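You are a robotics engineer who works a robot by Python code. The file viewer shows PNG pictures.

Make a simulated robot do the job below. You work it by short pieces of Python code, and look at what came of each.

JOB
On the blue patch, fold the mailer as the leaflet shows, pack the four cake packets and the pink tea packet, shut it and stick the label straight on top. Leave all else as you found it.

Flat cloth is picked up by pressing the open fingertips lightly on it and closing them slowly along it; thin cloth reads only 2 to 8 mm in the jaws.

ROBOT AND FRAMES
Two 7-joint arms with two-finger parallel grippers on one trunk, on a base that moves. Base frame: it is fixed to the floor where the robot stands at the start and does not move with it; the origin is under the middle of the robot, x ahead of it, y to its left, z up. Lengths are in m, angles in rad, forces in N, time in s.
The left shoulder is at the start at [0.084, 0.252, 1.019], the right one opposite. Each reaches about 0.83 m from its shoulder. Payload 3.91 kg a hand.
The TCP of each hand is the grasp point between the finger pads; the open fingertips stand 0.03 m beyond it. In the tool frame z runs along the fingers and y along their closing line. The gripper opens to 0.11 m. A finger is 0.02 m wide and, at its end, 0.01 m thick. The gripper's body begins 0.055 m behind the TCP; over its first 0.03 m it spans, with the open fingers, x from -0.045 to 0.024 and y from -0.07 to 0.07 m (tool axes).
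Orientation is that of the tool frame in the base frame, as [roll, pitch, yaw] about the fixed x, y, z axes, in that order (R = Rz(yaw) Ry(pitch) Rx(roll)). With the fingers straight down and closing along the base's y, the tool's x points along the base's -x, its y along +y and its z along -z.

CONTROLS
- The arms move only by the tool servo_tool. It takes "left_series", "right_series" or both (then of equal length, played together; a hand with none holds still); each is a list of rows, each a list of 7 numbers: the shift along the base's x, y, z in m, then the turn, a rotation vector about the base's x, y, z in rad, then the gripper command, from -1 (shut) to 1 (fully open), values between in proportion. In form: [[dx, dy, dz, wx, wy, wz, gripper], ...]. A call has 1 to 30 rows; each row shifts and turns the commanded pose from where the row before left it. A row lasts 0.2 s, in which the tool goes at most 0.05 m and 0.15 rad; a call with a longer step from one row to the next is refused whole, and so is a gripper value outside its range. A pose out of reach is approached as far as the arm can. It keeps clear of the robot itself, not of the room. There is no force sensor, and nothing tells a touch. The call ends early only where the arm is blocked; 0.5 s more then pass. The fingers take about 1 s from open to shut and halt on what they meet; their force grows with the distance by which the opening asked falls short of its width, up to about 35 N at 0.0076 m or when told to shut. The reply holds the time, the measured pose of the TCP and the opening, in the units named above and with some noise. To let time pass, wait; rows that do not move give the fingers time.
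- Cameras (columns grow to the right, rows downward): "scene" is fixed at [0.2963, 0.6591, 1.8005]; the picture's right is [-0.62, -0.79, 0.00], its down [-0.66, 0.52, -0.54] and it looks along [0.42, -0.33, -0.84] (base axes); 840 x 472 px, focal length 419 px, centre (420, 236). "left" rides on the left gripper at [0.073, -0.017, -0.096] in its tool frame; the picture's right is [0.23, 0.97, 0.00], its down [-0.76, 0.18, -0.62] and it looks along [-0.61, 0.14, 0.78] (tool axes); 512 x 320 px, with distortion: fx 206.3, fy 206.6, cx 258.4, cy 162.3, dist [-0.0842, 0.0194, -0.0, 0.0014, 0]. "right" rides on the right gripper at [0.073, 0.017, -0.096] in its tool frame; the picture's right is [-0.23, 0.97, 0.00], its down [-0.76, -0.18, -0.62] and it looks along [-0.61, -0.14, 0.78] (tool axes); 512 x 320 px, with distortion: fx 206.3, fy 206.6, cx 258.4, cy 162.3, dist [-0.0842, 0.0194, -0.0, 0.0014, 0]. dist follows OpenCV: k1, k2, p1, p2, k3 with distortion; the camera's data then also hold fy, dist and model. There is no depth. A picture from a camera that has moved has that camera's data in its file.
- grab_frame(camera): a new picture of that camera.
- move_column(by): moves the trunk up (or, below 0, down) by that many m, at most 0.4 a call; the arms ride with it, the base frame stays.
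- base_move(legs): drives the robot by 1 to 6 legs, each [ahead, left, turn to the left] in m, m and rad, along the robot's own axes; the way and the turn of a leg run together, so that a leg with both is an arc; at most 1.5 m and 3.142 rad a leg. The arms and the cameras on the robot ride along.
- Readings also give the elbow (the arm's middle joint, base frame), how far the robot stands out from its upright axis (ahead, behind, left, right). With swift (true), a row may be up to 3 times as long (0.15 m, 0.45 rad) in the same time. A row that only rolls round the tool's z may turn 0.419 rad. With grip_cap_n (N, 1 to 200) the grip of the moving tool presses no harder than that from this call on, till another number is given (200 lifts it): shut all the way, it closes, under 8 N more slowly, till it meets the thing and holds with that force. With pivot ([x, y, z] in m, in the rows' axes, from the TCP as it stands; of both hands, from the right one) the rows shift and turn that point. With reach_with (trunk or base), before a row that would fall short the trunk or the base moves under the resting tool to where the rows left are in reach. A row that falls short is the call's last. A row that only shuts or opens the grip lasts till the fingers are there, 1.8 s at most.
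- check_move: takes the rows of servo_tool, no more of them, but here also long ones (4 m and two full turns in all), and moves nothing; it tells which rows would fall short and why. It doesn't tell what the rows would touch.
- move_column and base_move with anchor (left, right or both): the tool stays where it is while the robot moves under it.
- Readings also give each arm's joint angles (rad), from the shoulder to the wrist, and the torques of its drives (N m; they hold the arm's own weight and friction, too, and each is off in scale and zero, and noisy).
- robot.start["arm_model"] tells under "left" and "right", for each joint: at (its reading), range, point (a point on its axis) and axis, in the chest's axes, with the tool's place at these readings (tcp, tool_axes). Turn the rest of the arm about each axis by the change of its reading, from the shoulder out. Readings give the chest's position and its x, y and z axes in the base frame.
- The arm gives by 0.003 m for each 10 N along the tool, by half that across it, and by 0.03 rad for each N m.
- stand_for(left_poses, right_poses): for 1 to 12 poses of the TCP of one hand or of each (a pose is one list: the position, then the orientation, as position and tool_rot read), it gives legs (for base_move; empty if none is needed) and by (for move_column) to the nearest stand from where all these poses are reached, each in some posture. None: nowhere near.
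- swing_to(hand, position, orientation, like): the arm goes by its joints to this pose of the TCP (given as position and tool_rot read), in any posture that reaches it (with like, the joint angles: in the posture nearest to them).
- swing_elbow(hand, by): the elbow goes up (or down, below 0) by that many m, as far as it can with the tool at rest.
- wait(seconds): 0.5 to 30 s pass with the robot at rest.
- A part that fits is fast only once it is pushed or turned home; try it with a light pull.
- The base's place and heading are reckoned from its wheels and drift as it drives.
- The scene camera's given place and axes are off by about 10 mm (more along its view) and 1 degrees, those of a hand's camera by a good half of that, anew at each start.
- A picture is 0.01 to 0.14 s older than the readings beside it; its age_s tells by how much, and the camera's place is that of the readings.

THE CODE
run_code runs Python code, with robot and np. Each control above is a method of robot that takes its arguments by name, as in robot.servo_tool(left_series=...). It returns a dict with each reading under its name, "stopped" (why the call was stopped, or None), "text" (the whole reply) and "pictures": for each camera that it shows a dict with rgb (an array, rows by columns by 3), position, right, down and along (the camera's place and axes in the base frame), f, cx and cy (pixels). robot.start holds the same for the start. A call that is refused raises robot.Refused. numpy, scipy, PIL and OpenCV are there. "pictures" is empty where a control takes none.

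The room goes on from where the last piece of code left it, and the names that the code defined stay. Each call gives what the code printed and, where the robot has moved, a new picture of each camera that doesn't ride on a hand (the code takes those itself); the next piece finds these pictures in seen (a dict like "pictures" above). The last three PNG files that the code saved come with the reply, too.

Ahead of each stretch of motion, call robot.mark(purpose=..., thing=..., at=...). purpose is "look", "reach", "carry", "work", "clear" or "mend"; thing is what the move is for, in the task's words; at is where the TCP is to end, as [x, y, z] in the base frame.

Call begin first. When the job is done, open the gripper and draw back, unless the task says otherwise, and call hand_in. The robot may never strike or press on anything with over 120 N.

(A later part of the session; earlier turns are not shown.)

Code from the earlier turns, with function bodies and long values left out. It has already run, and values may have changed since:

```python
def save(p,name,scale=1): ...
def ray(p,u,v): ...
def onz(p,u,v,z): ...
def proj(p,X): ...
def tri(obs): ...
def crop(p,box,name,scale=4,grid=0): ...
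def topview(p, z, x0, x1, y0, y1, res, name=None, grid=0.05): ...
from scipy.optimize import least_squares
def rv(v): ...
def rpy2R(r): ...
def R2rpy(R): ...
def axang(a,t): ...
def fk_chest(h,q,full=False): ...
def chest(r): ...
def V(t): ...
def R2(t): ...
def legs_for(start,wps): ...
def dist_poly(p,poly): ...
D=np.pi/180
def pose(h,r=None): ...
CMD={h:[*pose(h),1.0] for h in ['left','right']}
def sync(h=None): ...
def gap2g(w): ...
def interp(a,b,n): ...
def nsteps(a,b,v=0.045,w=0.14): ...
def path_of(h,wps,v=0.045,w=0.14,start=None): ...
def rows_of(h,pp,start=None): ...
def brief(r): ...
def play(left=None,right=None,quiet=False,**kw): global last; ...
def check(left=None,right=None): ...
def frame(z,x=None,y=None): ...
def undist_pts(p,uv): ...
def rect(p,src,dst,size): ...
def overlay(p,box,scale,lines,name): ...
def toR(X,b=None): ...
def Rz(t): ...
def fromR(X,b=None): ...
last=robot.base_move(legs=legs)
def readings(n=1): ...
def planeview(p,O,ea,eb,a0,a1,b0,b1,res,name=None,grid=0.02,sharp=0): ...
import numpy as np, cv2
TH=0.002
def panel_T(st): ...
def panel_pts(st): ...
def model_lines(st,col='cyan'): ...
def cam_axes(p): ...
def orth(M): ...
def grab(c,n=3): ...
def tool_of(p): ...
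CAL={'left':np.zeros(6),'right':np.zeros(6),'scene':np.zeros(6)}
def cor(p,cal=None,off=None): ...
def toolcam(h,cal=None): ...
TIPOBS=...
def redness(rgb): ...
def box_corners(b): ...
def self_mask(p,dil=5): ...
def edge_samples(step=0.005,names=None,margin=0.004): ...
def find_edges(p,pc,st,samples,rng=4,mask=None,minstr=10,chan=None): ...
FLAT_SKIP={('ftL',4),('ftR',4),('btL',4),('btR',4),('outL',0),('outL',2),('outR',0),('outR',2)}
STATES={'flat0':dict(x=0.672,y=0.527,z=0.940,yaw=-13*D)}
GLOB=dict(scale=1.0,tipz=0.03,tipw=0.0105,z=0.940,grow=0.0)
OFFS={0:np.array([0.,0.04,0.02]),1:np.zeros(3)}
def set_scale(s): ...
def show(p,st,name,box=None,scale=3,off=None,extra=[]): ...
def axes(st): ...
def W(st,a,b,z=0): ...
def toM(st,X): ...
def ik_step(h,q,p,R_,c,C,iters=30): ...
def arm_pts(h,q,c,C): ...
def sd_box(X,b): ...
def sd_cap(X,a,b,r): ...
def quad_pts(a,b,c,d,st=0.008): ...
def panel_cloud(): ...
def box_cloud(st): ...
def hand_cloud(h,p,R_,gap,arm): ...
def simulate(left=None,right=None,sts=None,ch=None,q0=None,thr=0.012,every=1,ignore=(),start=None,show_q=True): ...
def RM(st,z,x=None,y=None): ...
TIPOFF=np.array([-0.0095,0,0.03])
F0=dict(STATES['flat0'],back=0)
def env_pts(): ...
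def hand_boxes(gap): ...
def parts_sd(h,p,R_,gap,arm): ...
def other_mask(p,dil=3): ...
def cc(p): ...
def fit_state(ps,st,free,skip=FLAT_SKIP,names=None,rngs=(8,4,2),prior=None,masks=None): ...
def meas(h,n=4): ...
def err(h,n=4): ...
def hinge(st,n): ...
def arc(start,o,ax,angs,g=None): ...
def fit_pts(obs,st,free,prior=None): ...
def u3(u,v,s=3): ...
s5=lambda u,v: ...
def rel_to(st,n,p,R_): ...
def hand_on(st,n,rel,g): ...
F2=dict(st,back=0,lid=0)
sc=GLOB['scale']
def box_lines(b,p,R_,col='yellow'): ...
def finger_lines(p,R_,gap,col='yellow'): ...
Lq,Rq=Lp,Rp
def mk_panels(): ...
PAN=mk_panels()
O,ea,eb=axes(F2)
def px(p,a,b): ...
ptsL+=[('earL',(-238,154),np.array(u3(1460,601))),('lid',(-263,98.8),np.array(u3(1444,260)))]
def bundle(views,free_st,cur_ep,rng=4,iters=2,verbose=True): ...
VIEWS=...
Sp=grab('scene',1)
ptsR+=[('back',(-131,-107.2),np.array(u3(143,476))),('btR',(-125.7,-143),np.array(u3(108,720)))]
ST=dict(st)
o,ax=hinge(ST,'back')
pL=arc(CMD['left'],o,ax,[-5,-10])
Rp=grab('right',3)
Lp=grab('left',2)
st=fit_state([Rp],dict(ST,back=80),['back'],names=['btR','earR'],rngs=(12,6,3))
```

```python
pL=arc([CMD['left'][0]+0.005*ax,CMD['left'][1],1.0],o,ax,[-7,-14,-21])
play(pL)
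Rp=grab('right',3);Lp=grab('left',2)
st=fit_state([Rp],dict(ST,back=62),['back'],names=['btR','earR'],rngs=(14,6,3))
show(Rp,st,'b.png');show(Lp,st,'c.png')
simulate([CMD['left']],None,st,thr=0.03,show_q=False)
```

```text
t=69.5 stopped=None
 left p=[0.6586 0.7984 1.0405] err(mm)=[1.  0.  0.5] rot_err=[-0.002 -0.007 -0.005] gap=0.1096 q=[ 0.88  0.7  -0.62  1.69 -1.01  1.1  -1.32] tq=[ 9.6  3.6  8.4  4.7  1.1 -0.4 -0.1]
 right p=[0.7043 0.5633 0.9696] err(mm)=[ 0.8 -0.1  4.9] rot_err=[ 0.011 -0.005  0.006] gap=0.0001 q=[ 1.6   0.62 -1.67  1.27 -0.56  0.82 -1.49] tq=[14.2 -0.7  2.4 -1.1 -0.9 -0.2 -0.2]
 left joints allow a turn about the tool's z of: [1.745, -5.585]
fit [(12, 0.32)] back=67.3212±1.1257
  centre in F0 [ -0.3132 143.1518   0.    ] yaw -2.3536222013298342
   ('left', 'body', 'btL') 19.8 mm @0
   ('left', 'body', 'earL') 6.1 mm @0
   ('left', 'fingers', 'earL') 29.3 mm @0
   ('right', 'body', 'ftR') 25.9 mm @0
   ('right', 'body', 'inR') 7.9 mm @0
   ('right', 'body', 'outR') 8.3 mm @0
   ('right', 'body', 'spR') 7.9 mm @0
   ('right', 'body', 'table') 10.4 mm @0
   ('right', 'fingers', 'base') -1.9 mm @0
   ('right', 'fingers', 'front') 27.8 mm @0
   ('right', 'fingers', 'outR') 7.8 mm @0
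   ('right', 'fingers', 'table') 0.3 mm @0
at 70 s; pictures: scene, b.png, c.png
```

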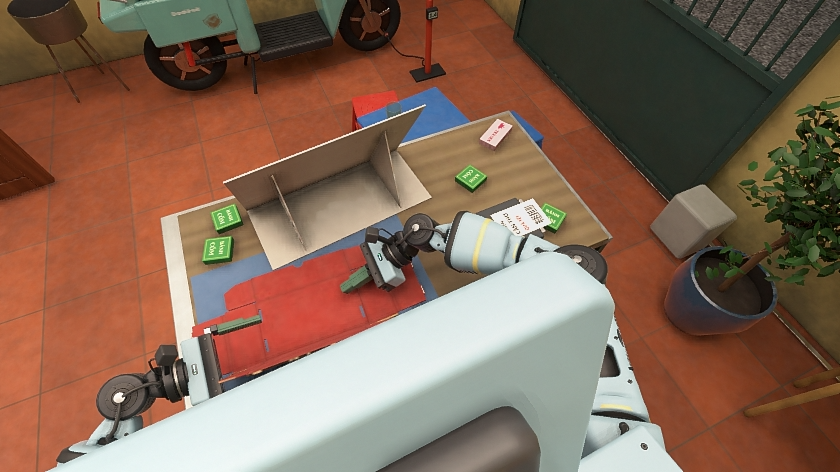

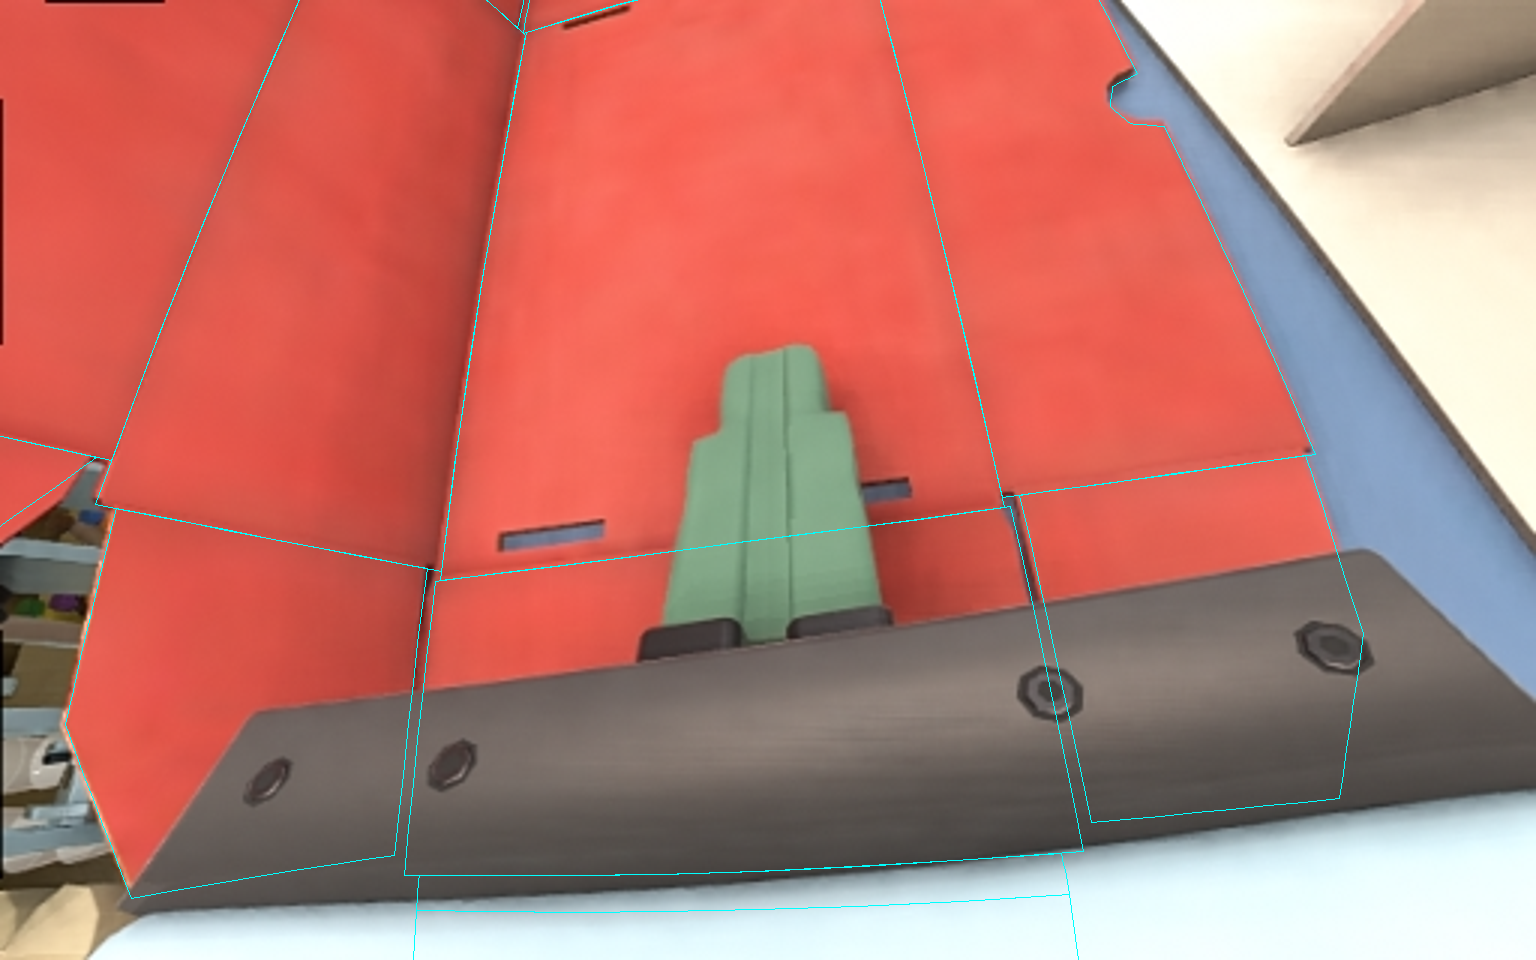

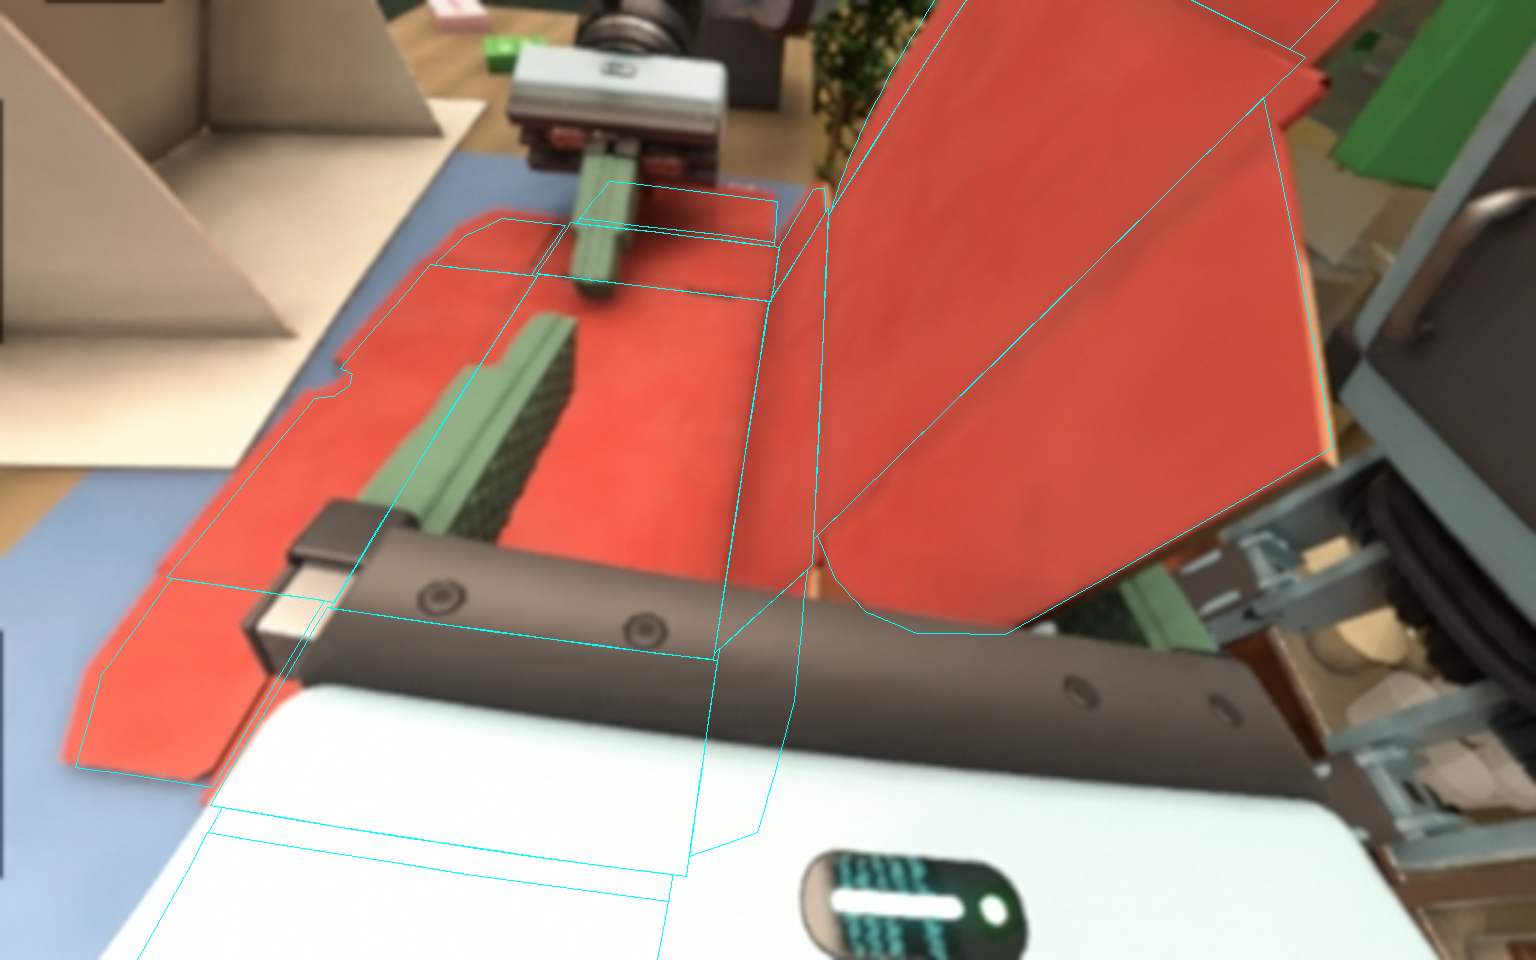

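```python
ST=dict(ST,back=66.5)
def pin_pose(st,h,a,b,elev,gap,press=0.0035,top=0.0022,yaw=0):
    s=1 if h=='right' else -1;e=elev*D
    R_=Rz(yaw*D)@RM(st,[0,s*np.cos(e),-np.sin(e)],x=[0,s*np.sin(e),np.cos(e)])
    return [W(st,a,b,top-press)-R_@TIPOFF,R_,gap2g(gap)]
GLOB['z']=0.9438
ST['zz']=GLOB['z']
pin2=pin_pose(ST,'right',0.0,-0.195,42,0.07,press=0.003)
pR=path_of('right',[(CMD['right'][0]+W(ST,-0.004,-0.015,0.018)-W(ST,0,0),None,-1,0.025),(pin2[0]+[0,0,0.016],pin2[1],pin2[2],0.025),(pin2[0],pin2[1],pin2[2],0.009)])
relL2=(np.array([-0.198,0.1135,0.0]),frame([np.sin(12*D),-np.cos(12*D),0],y=[0,0,-1]))
g0=hand_on(ST,'lid',relL2,gap2g(0.03))
pL=path_of('left',[(g0[0],g0[1],g0[2],0.008)])
n=max(len(pL),len(pR));pL+=[pL[-1]]*(n-len(pL));pR+=[pR[-1]]*(n-len(pR))
simulate(pL,pR,ST,thr=0.008)
angs=np.linspace(66.5,132,11)[1:]
sts=[dict(ST,back=a) for a in angs]
pL2=[hand_on(s,'lid',relL2,-1) for s in sts]
simulate(pL2,[pin2],sts,thr=0.015)
print(check(pL+pL2,pR))
```

```text
('left', 'body', 'earL') 7.0 mm @0
   ('right', 'fingers', 'inR') -0.2 mm @6
   ('right', 'fingers', 'table') 0.3 mm @6
left q end [ 0.8   0.78 -0.53  1.89 -1.05  1.04 -1.49] margin [1.95 1.12 1.96 0.63 1.81 0.92 1.51] elbow [-0.381  0.596  0.08 ]
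right q end [ 1.76  0.87 -1.83  1.48 -0.73  0.84 -1.34] margin [1.17 1.08 0.73 1.01 2.13 1.15 1.54] elbow [-0.263 -0.362  0.253]
   ('left', 'body', 'earL') 11.0 mm @0
   ('left', 'fingers', 'earL') -0.0 mm @6
   ('left', 'fingers', 'lid') -0.0 mm @6
   ('right', 'fingers', 'inR') -0.2 mm @0
   ('right', 'fingers', 'spR') 11.8 mm @0
   ('right', 'fingers', 'table') 0.3 mm @0
left q end [ 1.31  0.41 -0.83  0.87 -0.84  1.52 -0.79] margin [1.66 0.81 1.73 0.69 1.83 0.48 1.62] elbow [-0.243  0.489  0.139]
right q end [ 1.76  0.86 -1.84  1.48 -0.72  0.84 -1.35] margin [1.2  1.27 0.73 1.03 2.14 1.17 1.65] elbow [-0.263 -0.362  0.254]
every row is in reach
at 70 s; pictures: scene
```

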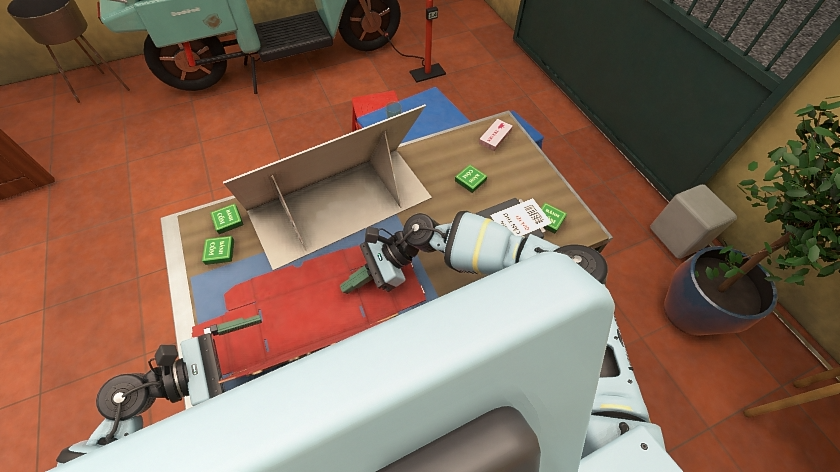

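```python
robot.mark(purpose='work',thing='mailer back wall',at=list(map(float,pL2[-1][0])))
play(pL+[[g0[0],g0[1],-1.0]],pR)
print(err('left'),err('right'))
play(pL2)
print(err('left'),err('right'))
Rp=grab('right',3);Lp=grab('left',2)
st=dict(ST,back=132)
show(Rp,st,'b.png');show(Lp,st,'c.png')
```

```text
t=71.8 stopped=None
 left p=[0.6241 0.8109 1.0663] err(mm)=[-1.2 -1.1  0.1] rot_err=[ 0.001 -0.001 -0.002] gap=0.0027 q=[ 0.8   0.78 -0.53  1.89 -1.05  1.04 -1.49] tq=[ 8.5  5.2  9.   4.4  1.  -0.5 -0.1]
 right p=[0.6522 0.469  0.974 ] err(mm)=[0.4 1.3 3.9] rot_err=[ 0.007 -0.004  0.002] gap=0.0700 q=[ 1.75  0.87 -1.82  1.48 -0.72  0.85 -1.35] tq=[14.1 -0.9  4.  -1.4 -0.5 -0.1 -0.2]
 left joints allow a turn about the tool's z of: [1.571, -5.76] | right joints allow a turn about the tool's z of: [4.887, -1.745]
(array([-1.2416, -0.874 ,  0.6243]), array([ 0.0015,  0.0002, -0.0016])) (array([0.8154, 0.7347, 3.3491]), array([ 0.0074, -0.0046,  0.0024]))
t=74.2 stopped=None
 left p=[0.7602 0.773  1.0455] err(mm)=[-1.2 -0.9  2.3] rot_err=[ 0.001  0.006 -0.004] gap=0.0024 q=[ 1.31  0.4  -0.82  0.86 -0.85  1.53 -0.78] tq=[12.5  1.8  5.9  3.9  0.6 -0.6 -0.2]
 right p=[0.652 0.469 0.974] err(mm)=[0.2 1.3 3.9] rot_err=[ 0.007 -0.004  0.002] gap=0.0700 q=[ 1.75  0.87 -1.82  1.48 -0.72  0.85 -1.35] tq=[13.8 -1.8  4.6 -1.4 -0.4 -0.1 -0.2]
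 left joints allow a turn about the tool's z of: [2.269, -4.014]
(array([-0.9197, -1.4266,  3.4548]), array([-0.0002,  0.0079, -0.0049])) (array([0.618 , 0.7213, 3.3458]), array([ 0.0073, -0.0046,  0.0024]))
at 74 s; pictures: scene, b.png, c.png
```

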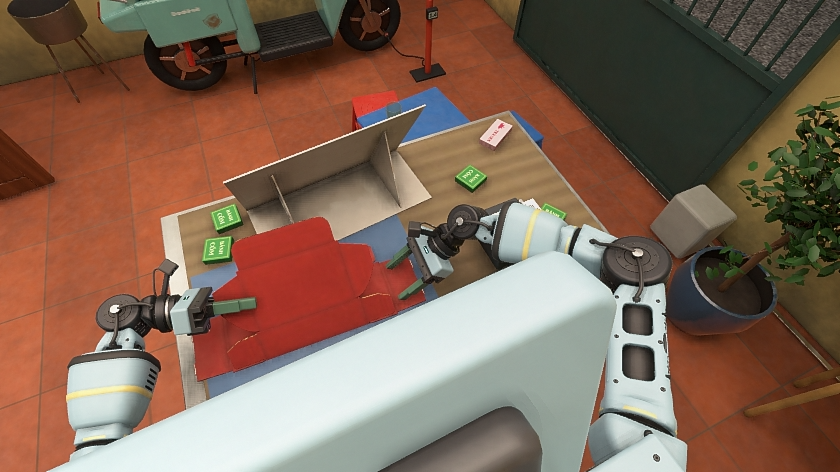

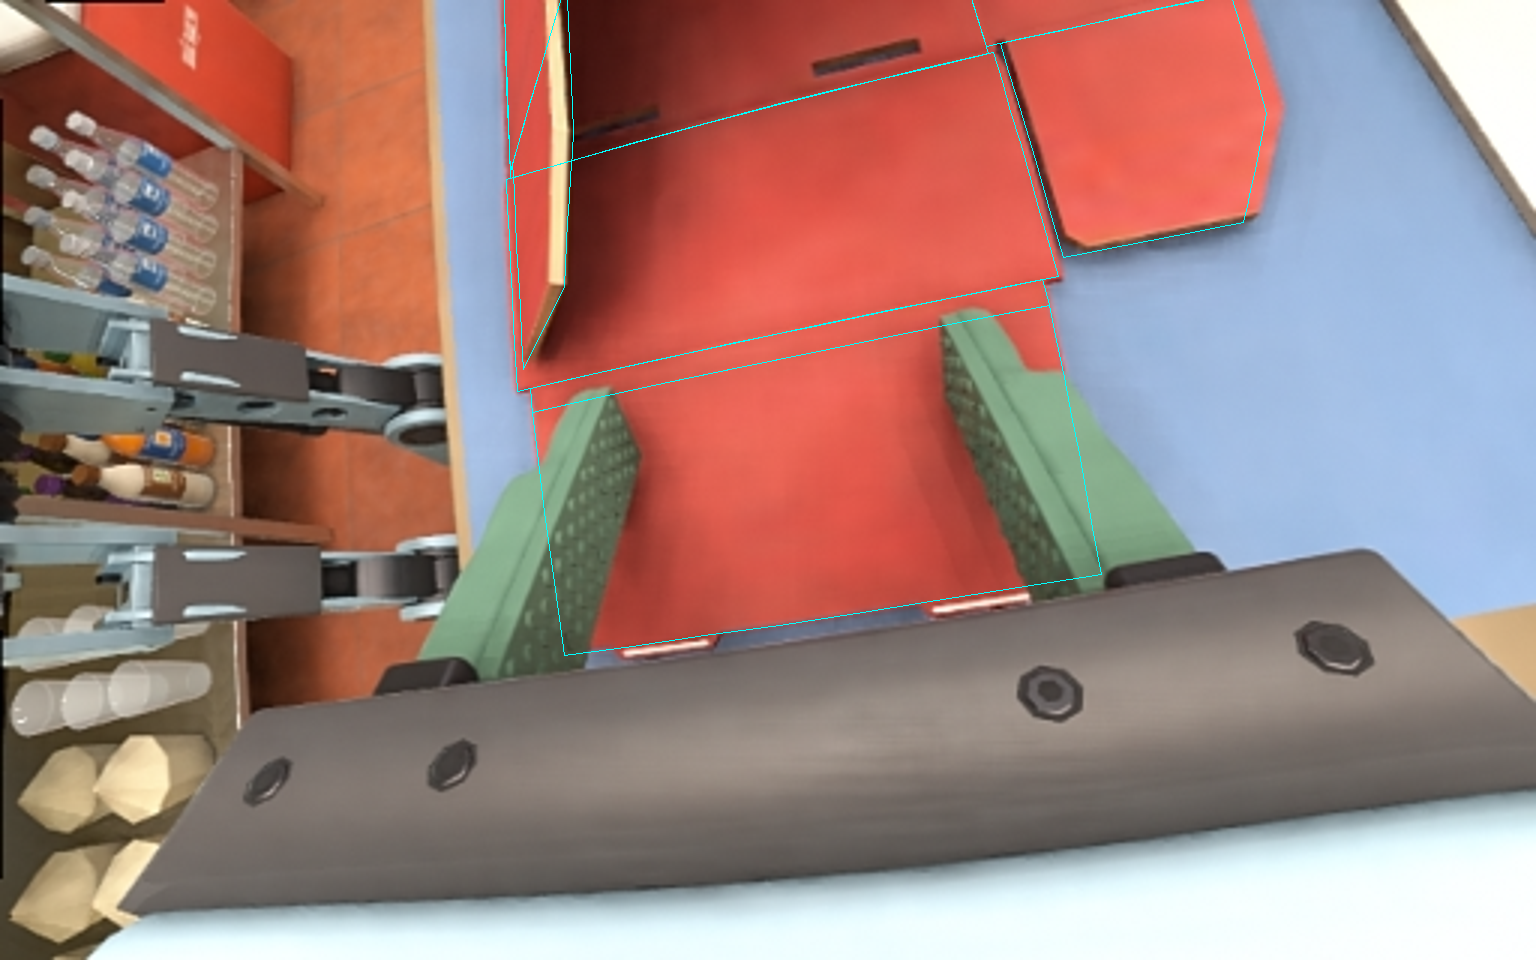

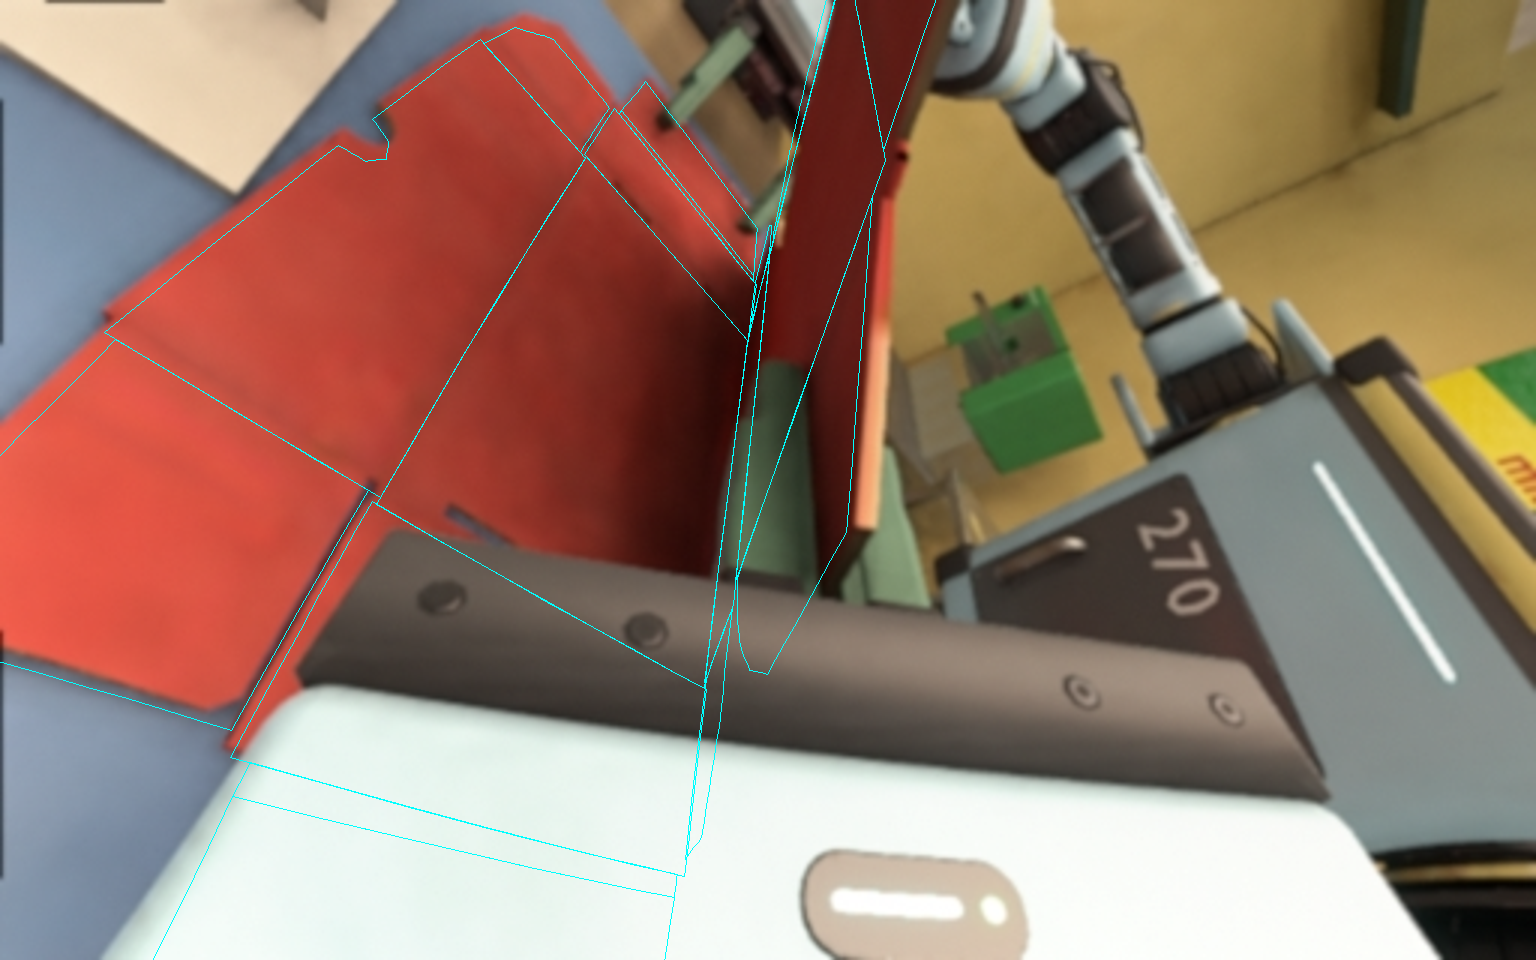

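```python
angs=np.linspace(132,90,7)[1:]
pL=[hand_on(dict(ST,back=a),'lid',relL2,g) for a,g in zip(angs,[gap2g(x) for x in (0.02,0.04,0.06,0.07,0.07,0.07)])]
robot.mark(purpose='clear',thing='mailer back wall',at=list(map(float,pL[-1][0])))
play(pL)
Rp=grab('right',3);Lp=grab('left',3);Sp=grab('scene',1)
st=fit_state([Rp,Lp],dict(ST,back=86,front=3),['x','y','yaw','back','front'],names=['btR','ftR','front','ftL','inR'],rngs=(10,5,3))
show(Rp,st,'b.png');show(Lp,st,'c.png');show(Sp,st,'a.png',box=(160,200,480,420),scale=5,off=OFFS[0])
```

```text
t=75.9 stopped=None
 left p=[0.6752 0.795  1.0779] err(mm)=[-0.9 -2.8  0.7] rot_err=[-0.005  0.    -0.003] gap=0.0701 q=[ 1.02  0.68 -0.65  1.62 -0.98  1.19 -1.16] tq=[10.7  4.2  8.7  4.1  1.2 -0.4  0. ]
 right p=[0.6521 0.4689 0.974 ] err(mm)=[0.3 1.2 3.9] rot_err=[ 0.007 -0.004  0.002] gap=0.0700 q=[ 1.75  0.87 -1.82  1.48 -0.72  0.85 -1.35] tq=[14.3 -1.   4.1 -1.2 -0.4 -0.2 -0.3]
 left joints allow a turn about the tool's z of: [1.92, -5.236]
fit [(41, 0.85), (131, 0.33)] x=0.7093±0.0004, y=0.6711±0.0003, yaw=-0.2730±0.0015, back=85.0800±0.4756, front=4.1645±0.5887
  centre in F0 [  0.2593 143.5816   0.    ] yaw -2.364095199744674
at 76 s; pictures: scene, b.png, c.png, a.png
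```

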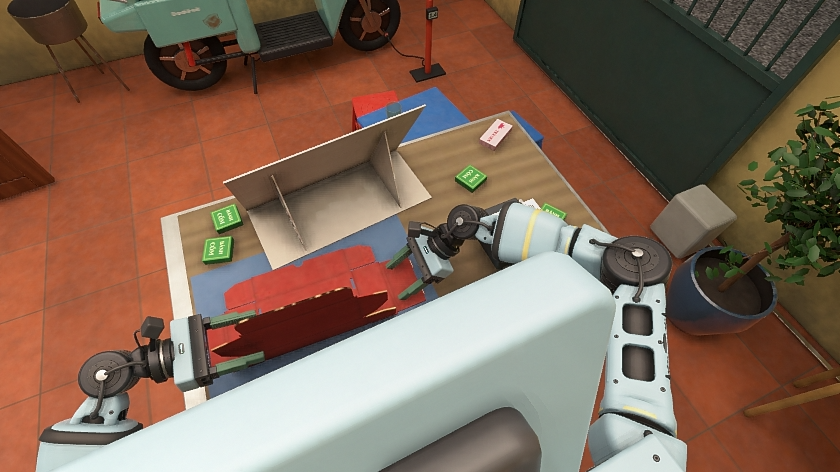

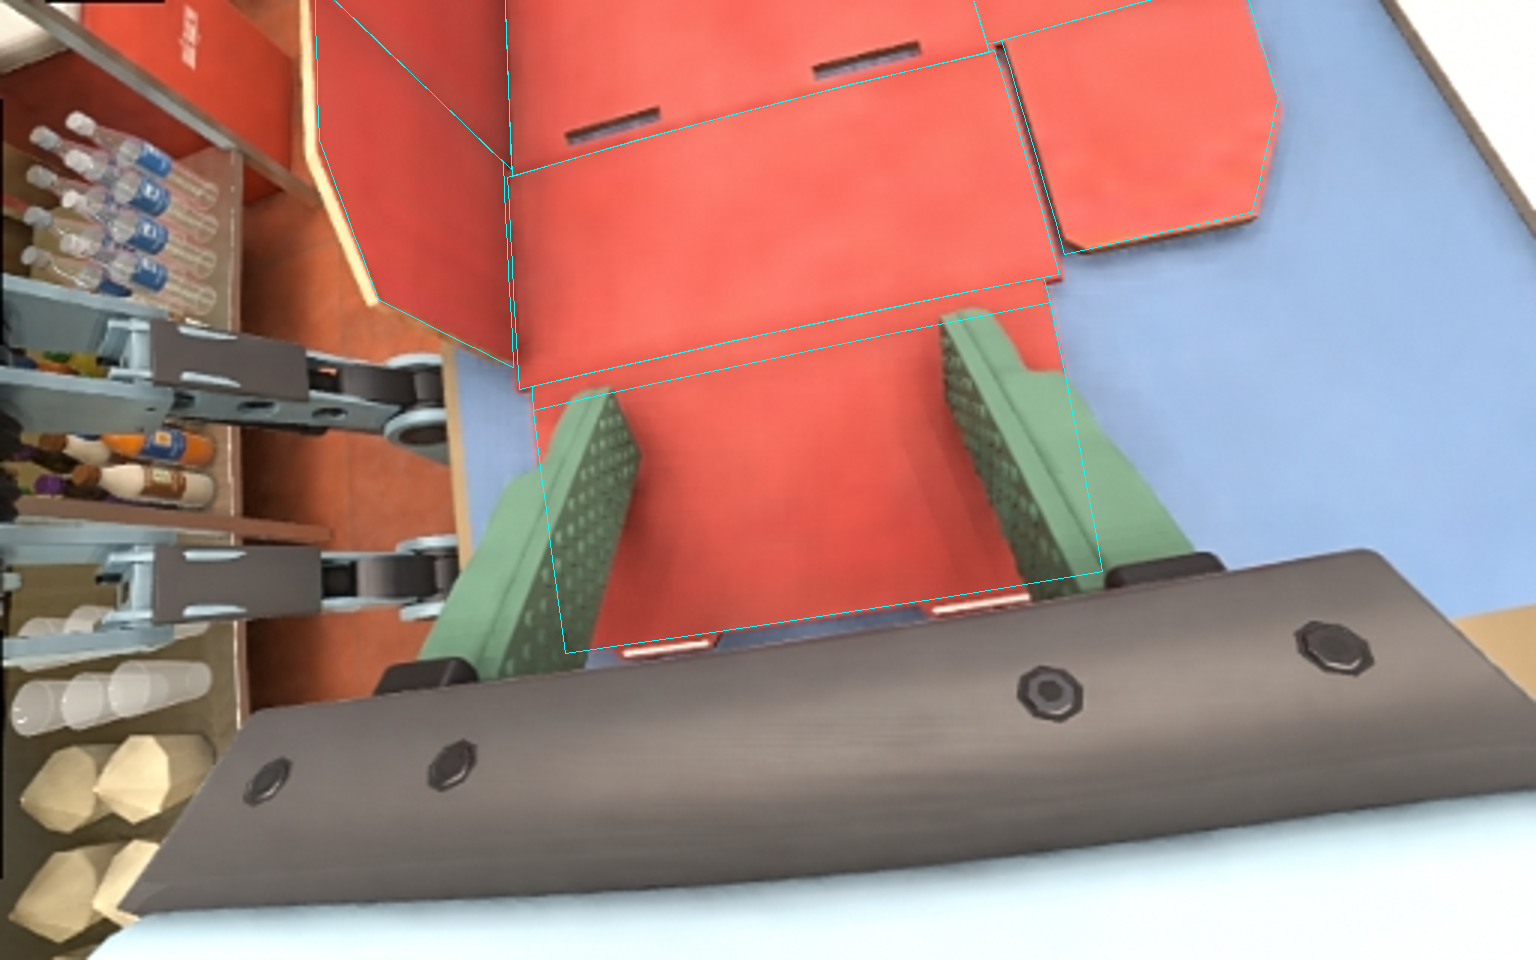

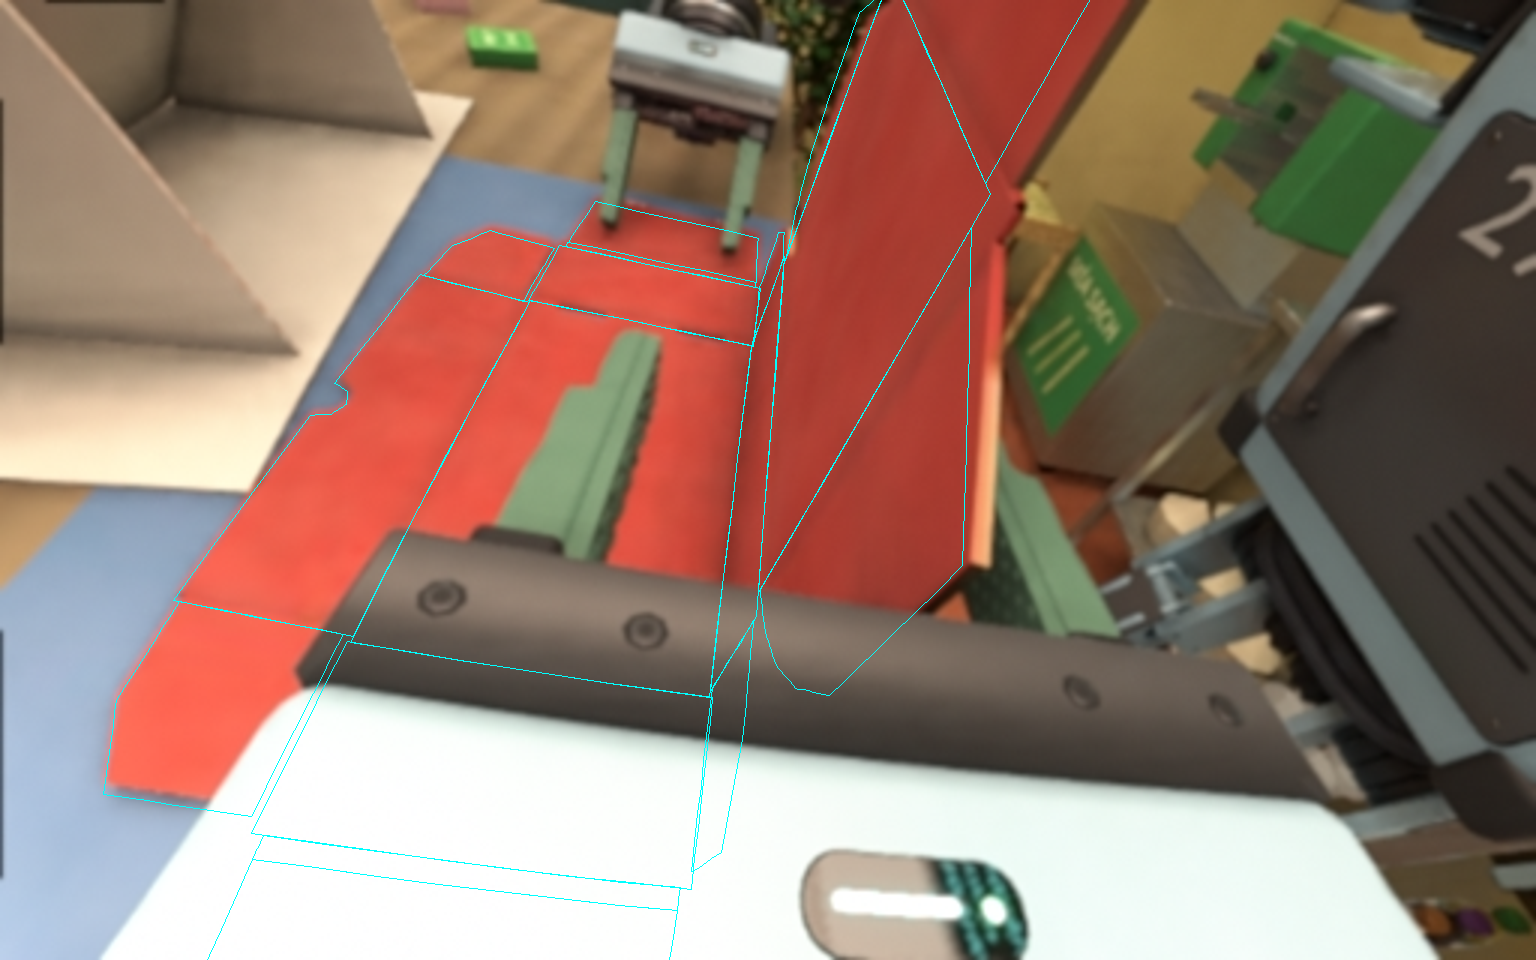

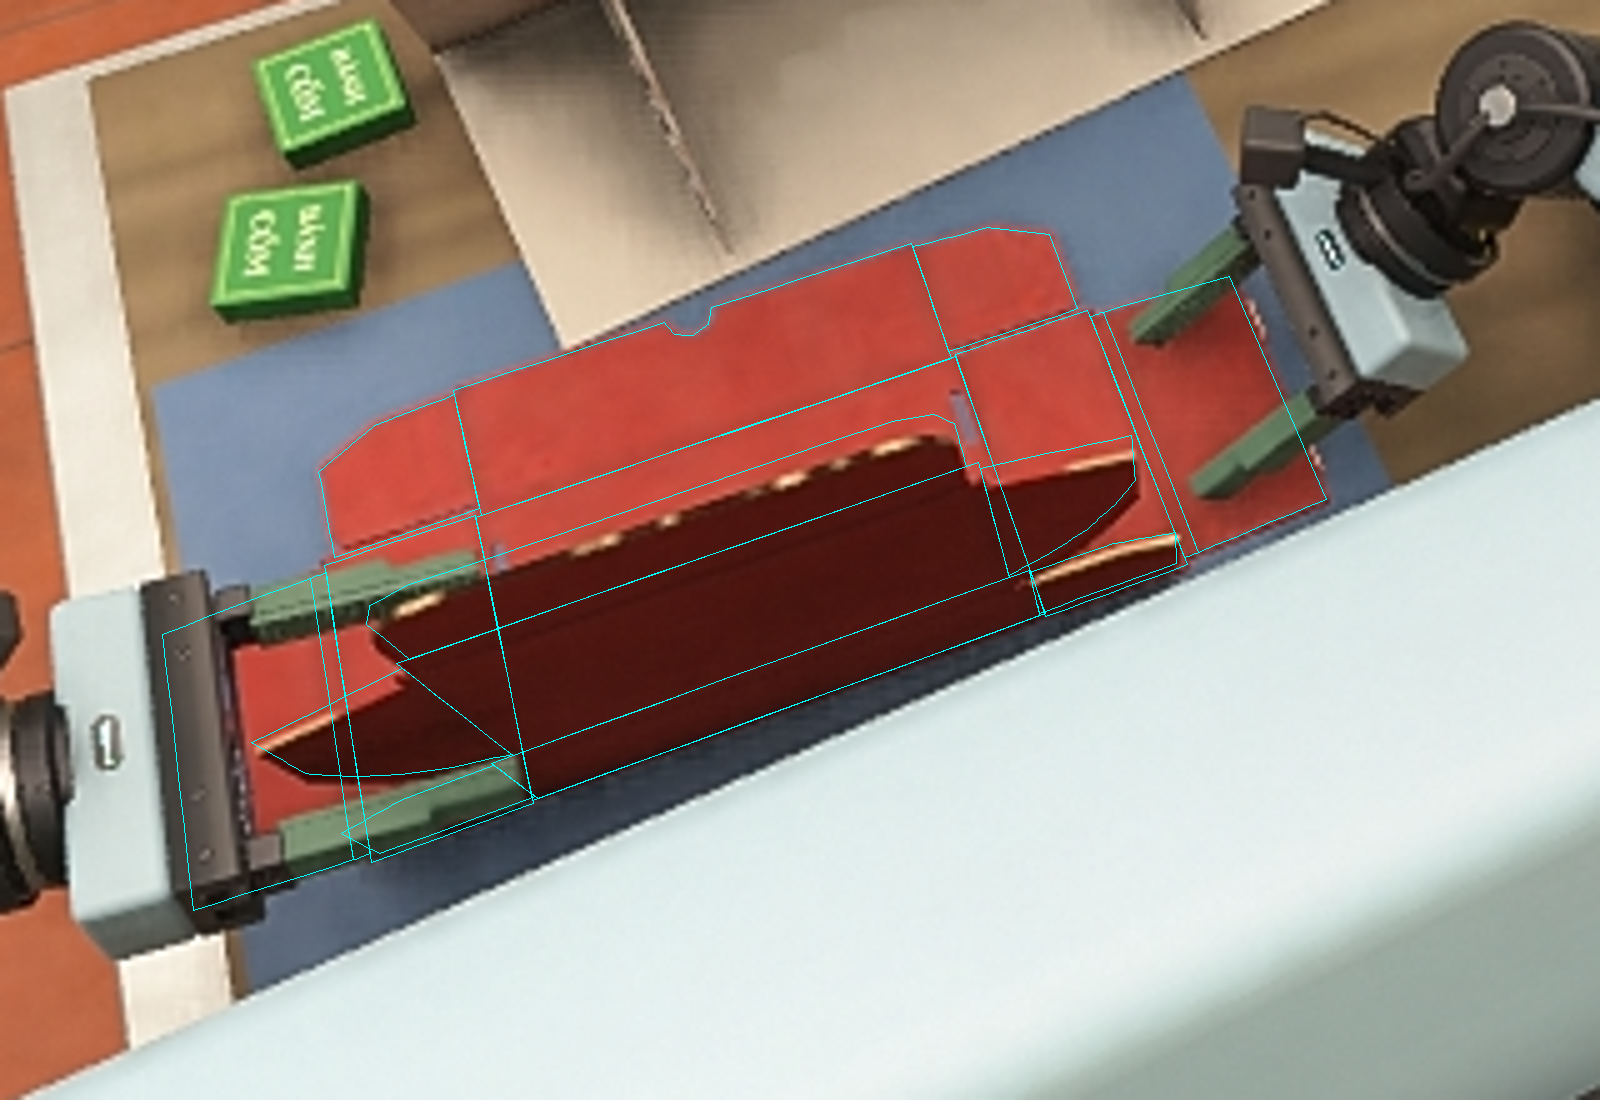

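```python
ST=dict(st,back=83.5,lid=0)
RLv=RM(ST,[-np.sin(3*D),0,-np.cos(3*D)],x=[0,1,0])
pin3=pin_pose(ST,'right',0.003,0.0,60,0.0)
pL=path_of('left',[(CMD['left'][0]+W(ST,0.0,0.085,0.0)-W(ST,0,0),None,None),(W(ST,0.0,0.235,0.12),RM(ST,[0,-0.6,-0.8],x=[0,1,0]),gap2g(0.055))])
pR=path_of('right',[(CMD['right'][0]+[0,0,0.02],None,None),(W(ST,-0.005,-0.215,0.11),pin3[1],-1)])
simulate(pL,pR,ST,thr=0.015)
t=check(pL,pR);print(t)
if 'every row' in t:
    robot.mark(purpose='clear',thing='mailer back wall',at=list(map(float,pL[-1][0])))
    play(pL,pR)
    tg=W(F0,-0.44,0.25)
    legs,path=legs_for(last['robot x, y, heading'],[(tg[0],tg[1],F0['yaw'])]);print(legs)
    dv=tg-np.r_[last['robot x, y, heading'][:2],tg[2]]
    c,C=chest(last)
    for s in (0.5,1.0,1.3):
        print(s);simulate([[CMD['left'][0]+s*dv,CMD['left'][1],CMD['left'][2]]],[[CMD['right'][0]+s*dv,CMD['right'][1],-1]],ST,ch=(c+s*dv,C),thr=0.04,show_q=False)
```

```text
('left', 'fingers', 'earL') 11.0 mm @5
left q end [ 1.63  0.78 -1.24  1.28 -1.17  1.45  1.96] margin [1.33 1.14 1.32 0.8  1.61 0.56 1.04] elbow [-0.276  0.592  0.238]
right q end [ 2.11  0.81 -1.98  1.6  -0.96  1.01 -0.94] margin [0.86 1.22 0.58 0.92 1.9  1.   1.7 ] elbow [-0.258 -0.35   0.335]
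every row is in reach
t=81.5 stopped=None
 left p=[0.7713 0.8973 1.065 ] err(mm)=[-1.4 -0.1  1.2] rot_err=[ 0.003 -0.002 -0.001] gap=0.0554 q=[ 1.64  0.79 -1.25  1.29 -1.17  1.44  1.96] tq=[13.8  1.2  9.8  1.5  0.6 -0.3 -0.1]
 right p=[0.6476 0.4644 1.0578] err(mm)=[ 1.1 -1.   4. ] rot_err=[ 0.001 -0.001 -0.001] gap=0.0002 q=[ 2.11  0.82 -1.98  1.59 -0.96  1.02 -0.95] tq=[17.9 -3.9  7.7 -2.7  0.3 -0.5 -0.1]
 left joints allow a turn about the tool's z of: [4.887, -1.047] | right joints allow a turn about the tool's z of: [4.189, -2.094]
[[0.10971034937653158, 0.13006190556811534, -0.02673976527878663]]
0.5
1.0
1.3
   ('right', 'body', 'stand') 20.0 mm @0
   ('right', 'cam', 'stand') 25.1 mm @0
   ('right', 'wrist', 'stand') 26.2 mm @0
at 82 s; pictures: scene
```

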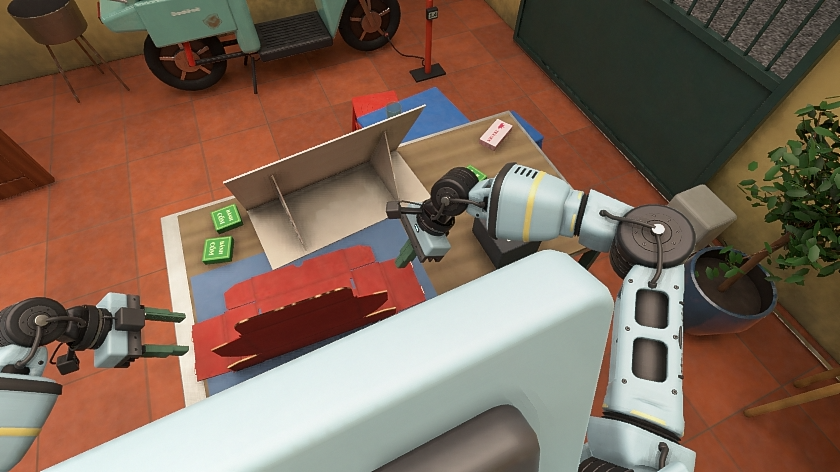

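```python
print(err('left',6),err('right',6))
def resync(h,n=6):
    p,R_=meas(h,n);CMD[h][0]=p;CMD[h][1]=R_
robot.mark(purpose='reach',thing='mailer front wall',at=list(map(float,W(ST,0.1,0.086,0.03))))
last=robot.base_move(legs=legs);print(last['text'])
resync('left');resync('right')
Rp=grab('right',3);Lp=grab('left',3)
show(Rp,ST,'b.png');show(Lp,ST,'c.png')
```

```text
(array([-0.4591, -0.7089,  2.1004]), array([ 0.0005, -0.0039,  0.0009])) (array([ 0.7858, -0.4874,  2.852 ]), array([ 0.0015, -0.0011, -0.0005]))
clock: 83.7
left_position: [0.9135, 0.9844, 1.0642]
left_tool_rot: [3.137, 0.64, 1.261]
left_finger_gap: 0.0554
left_joint angles: [1.642, 0.791, -1.255, 1.29, -1.166, 1.442, 1.962]
left_joint torques: [12.96, 1.9, 9.92, 1.07, 0.84, -0.21, -0.1]
left_elbow: [0.6937, 1.2661, 1.1844]
right_position: [0.7763, 0.5531, 1.0554]
right_tool_rot: [-3.14, -0.524, 1.263]
right_finger_gap: 0.0002
right_joint angles: [2.114, 0.815, -1.983, 1.587, -0.955, 1.016, -0.949]
right_joint torques: [18.49, -3.66, 7.37, -2.65, 0.3, -0.47, -0.14]
right_elbow: [0.4691, 0.3526, 1.2798]
trunk travel left (down, up): [-0.478, 0.036]
robot x, y, heading: [0.313, 0.8763, -0.233]
stands out: [0.623, 0.28, 0.542, 0.552]
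chest position: [0.3228, 0.8724, 1.2306]
chest axes: [[0.9373, -0.2231, -0.2679], [0.2315, 0.9728, -0.0004], [0.2607, -0.0617, 0.9634]]
at 84 s; pictures: scene, b.png, c.png
```

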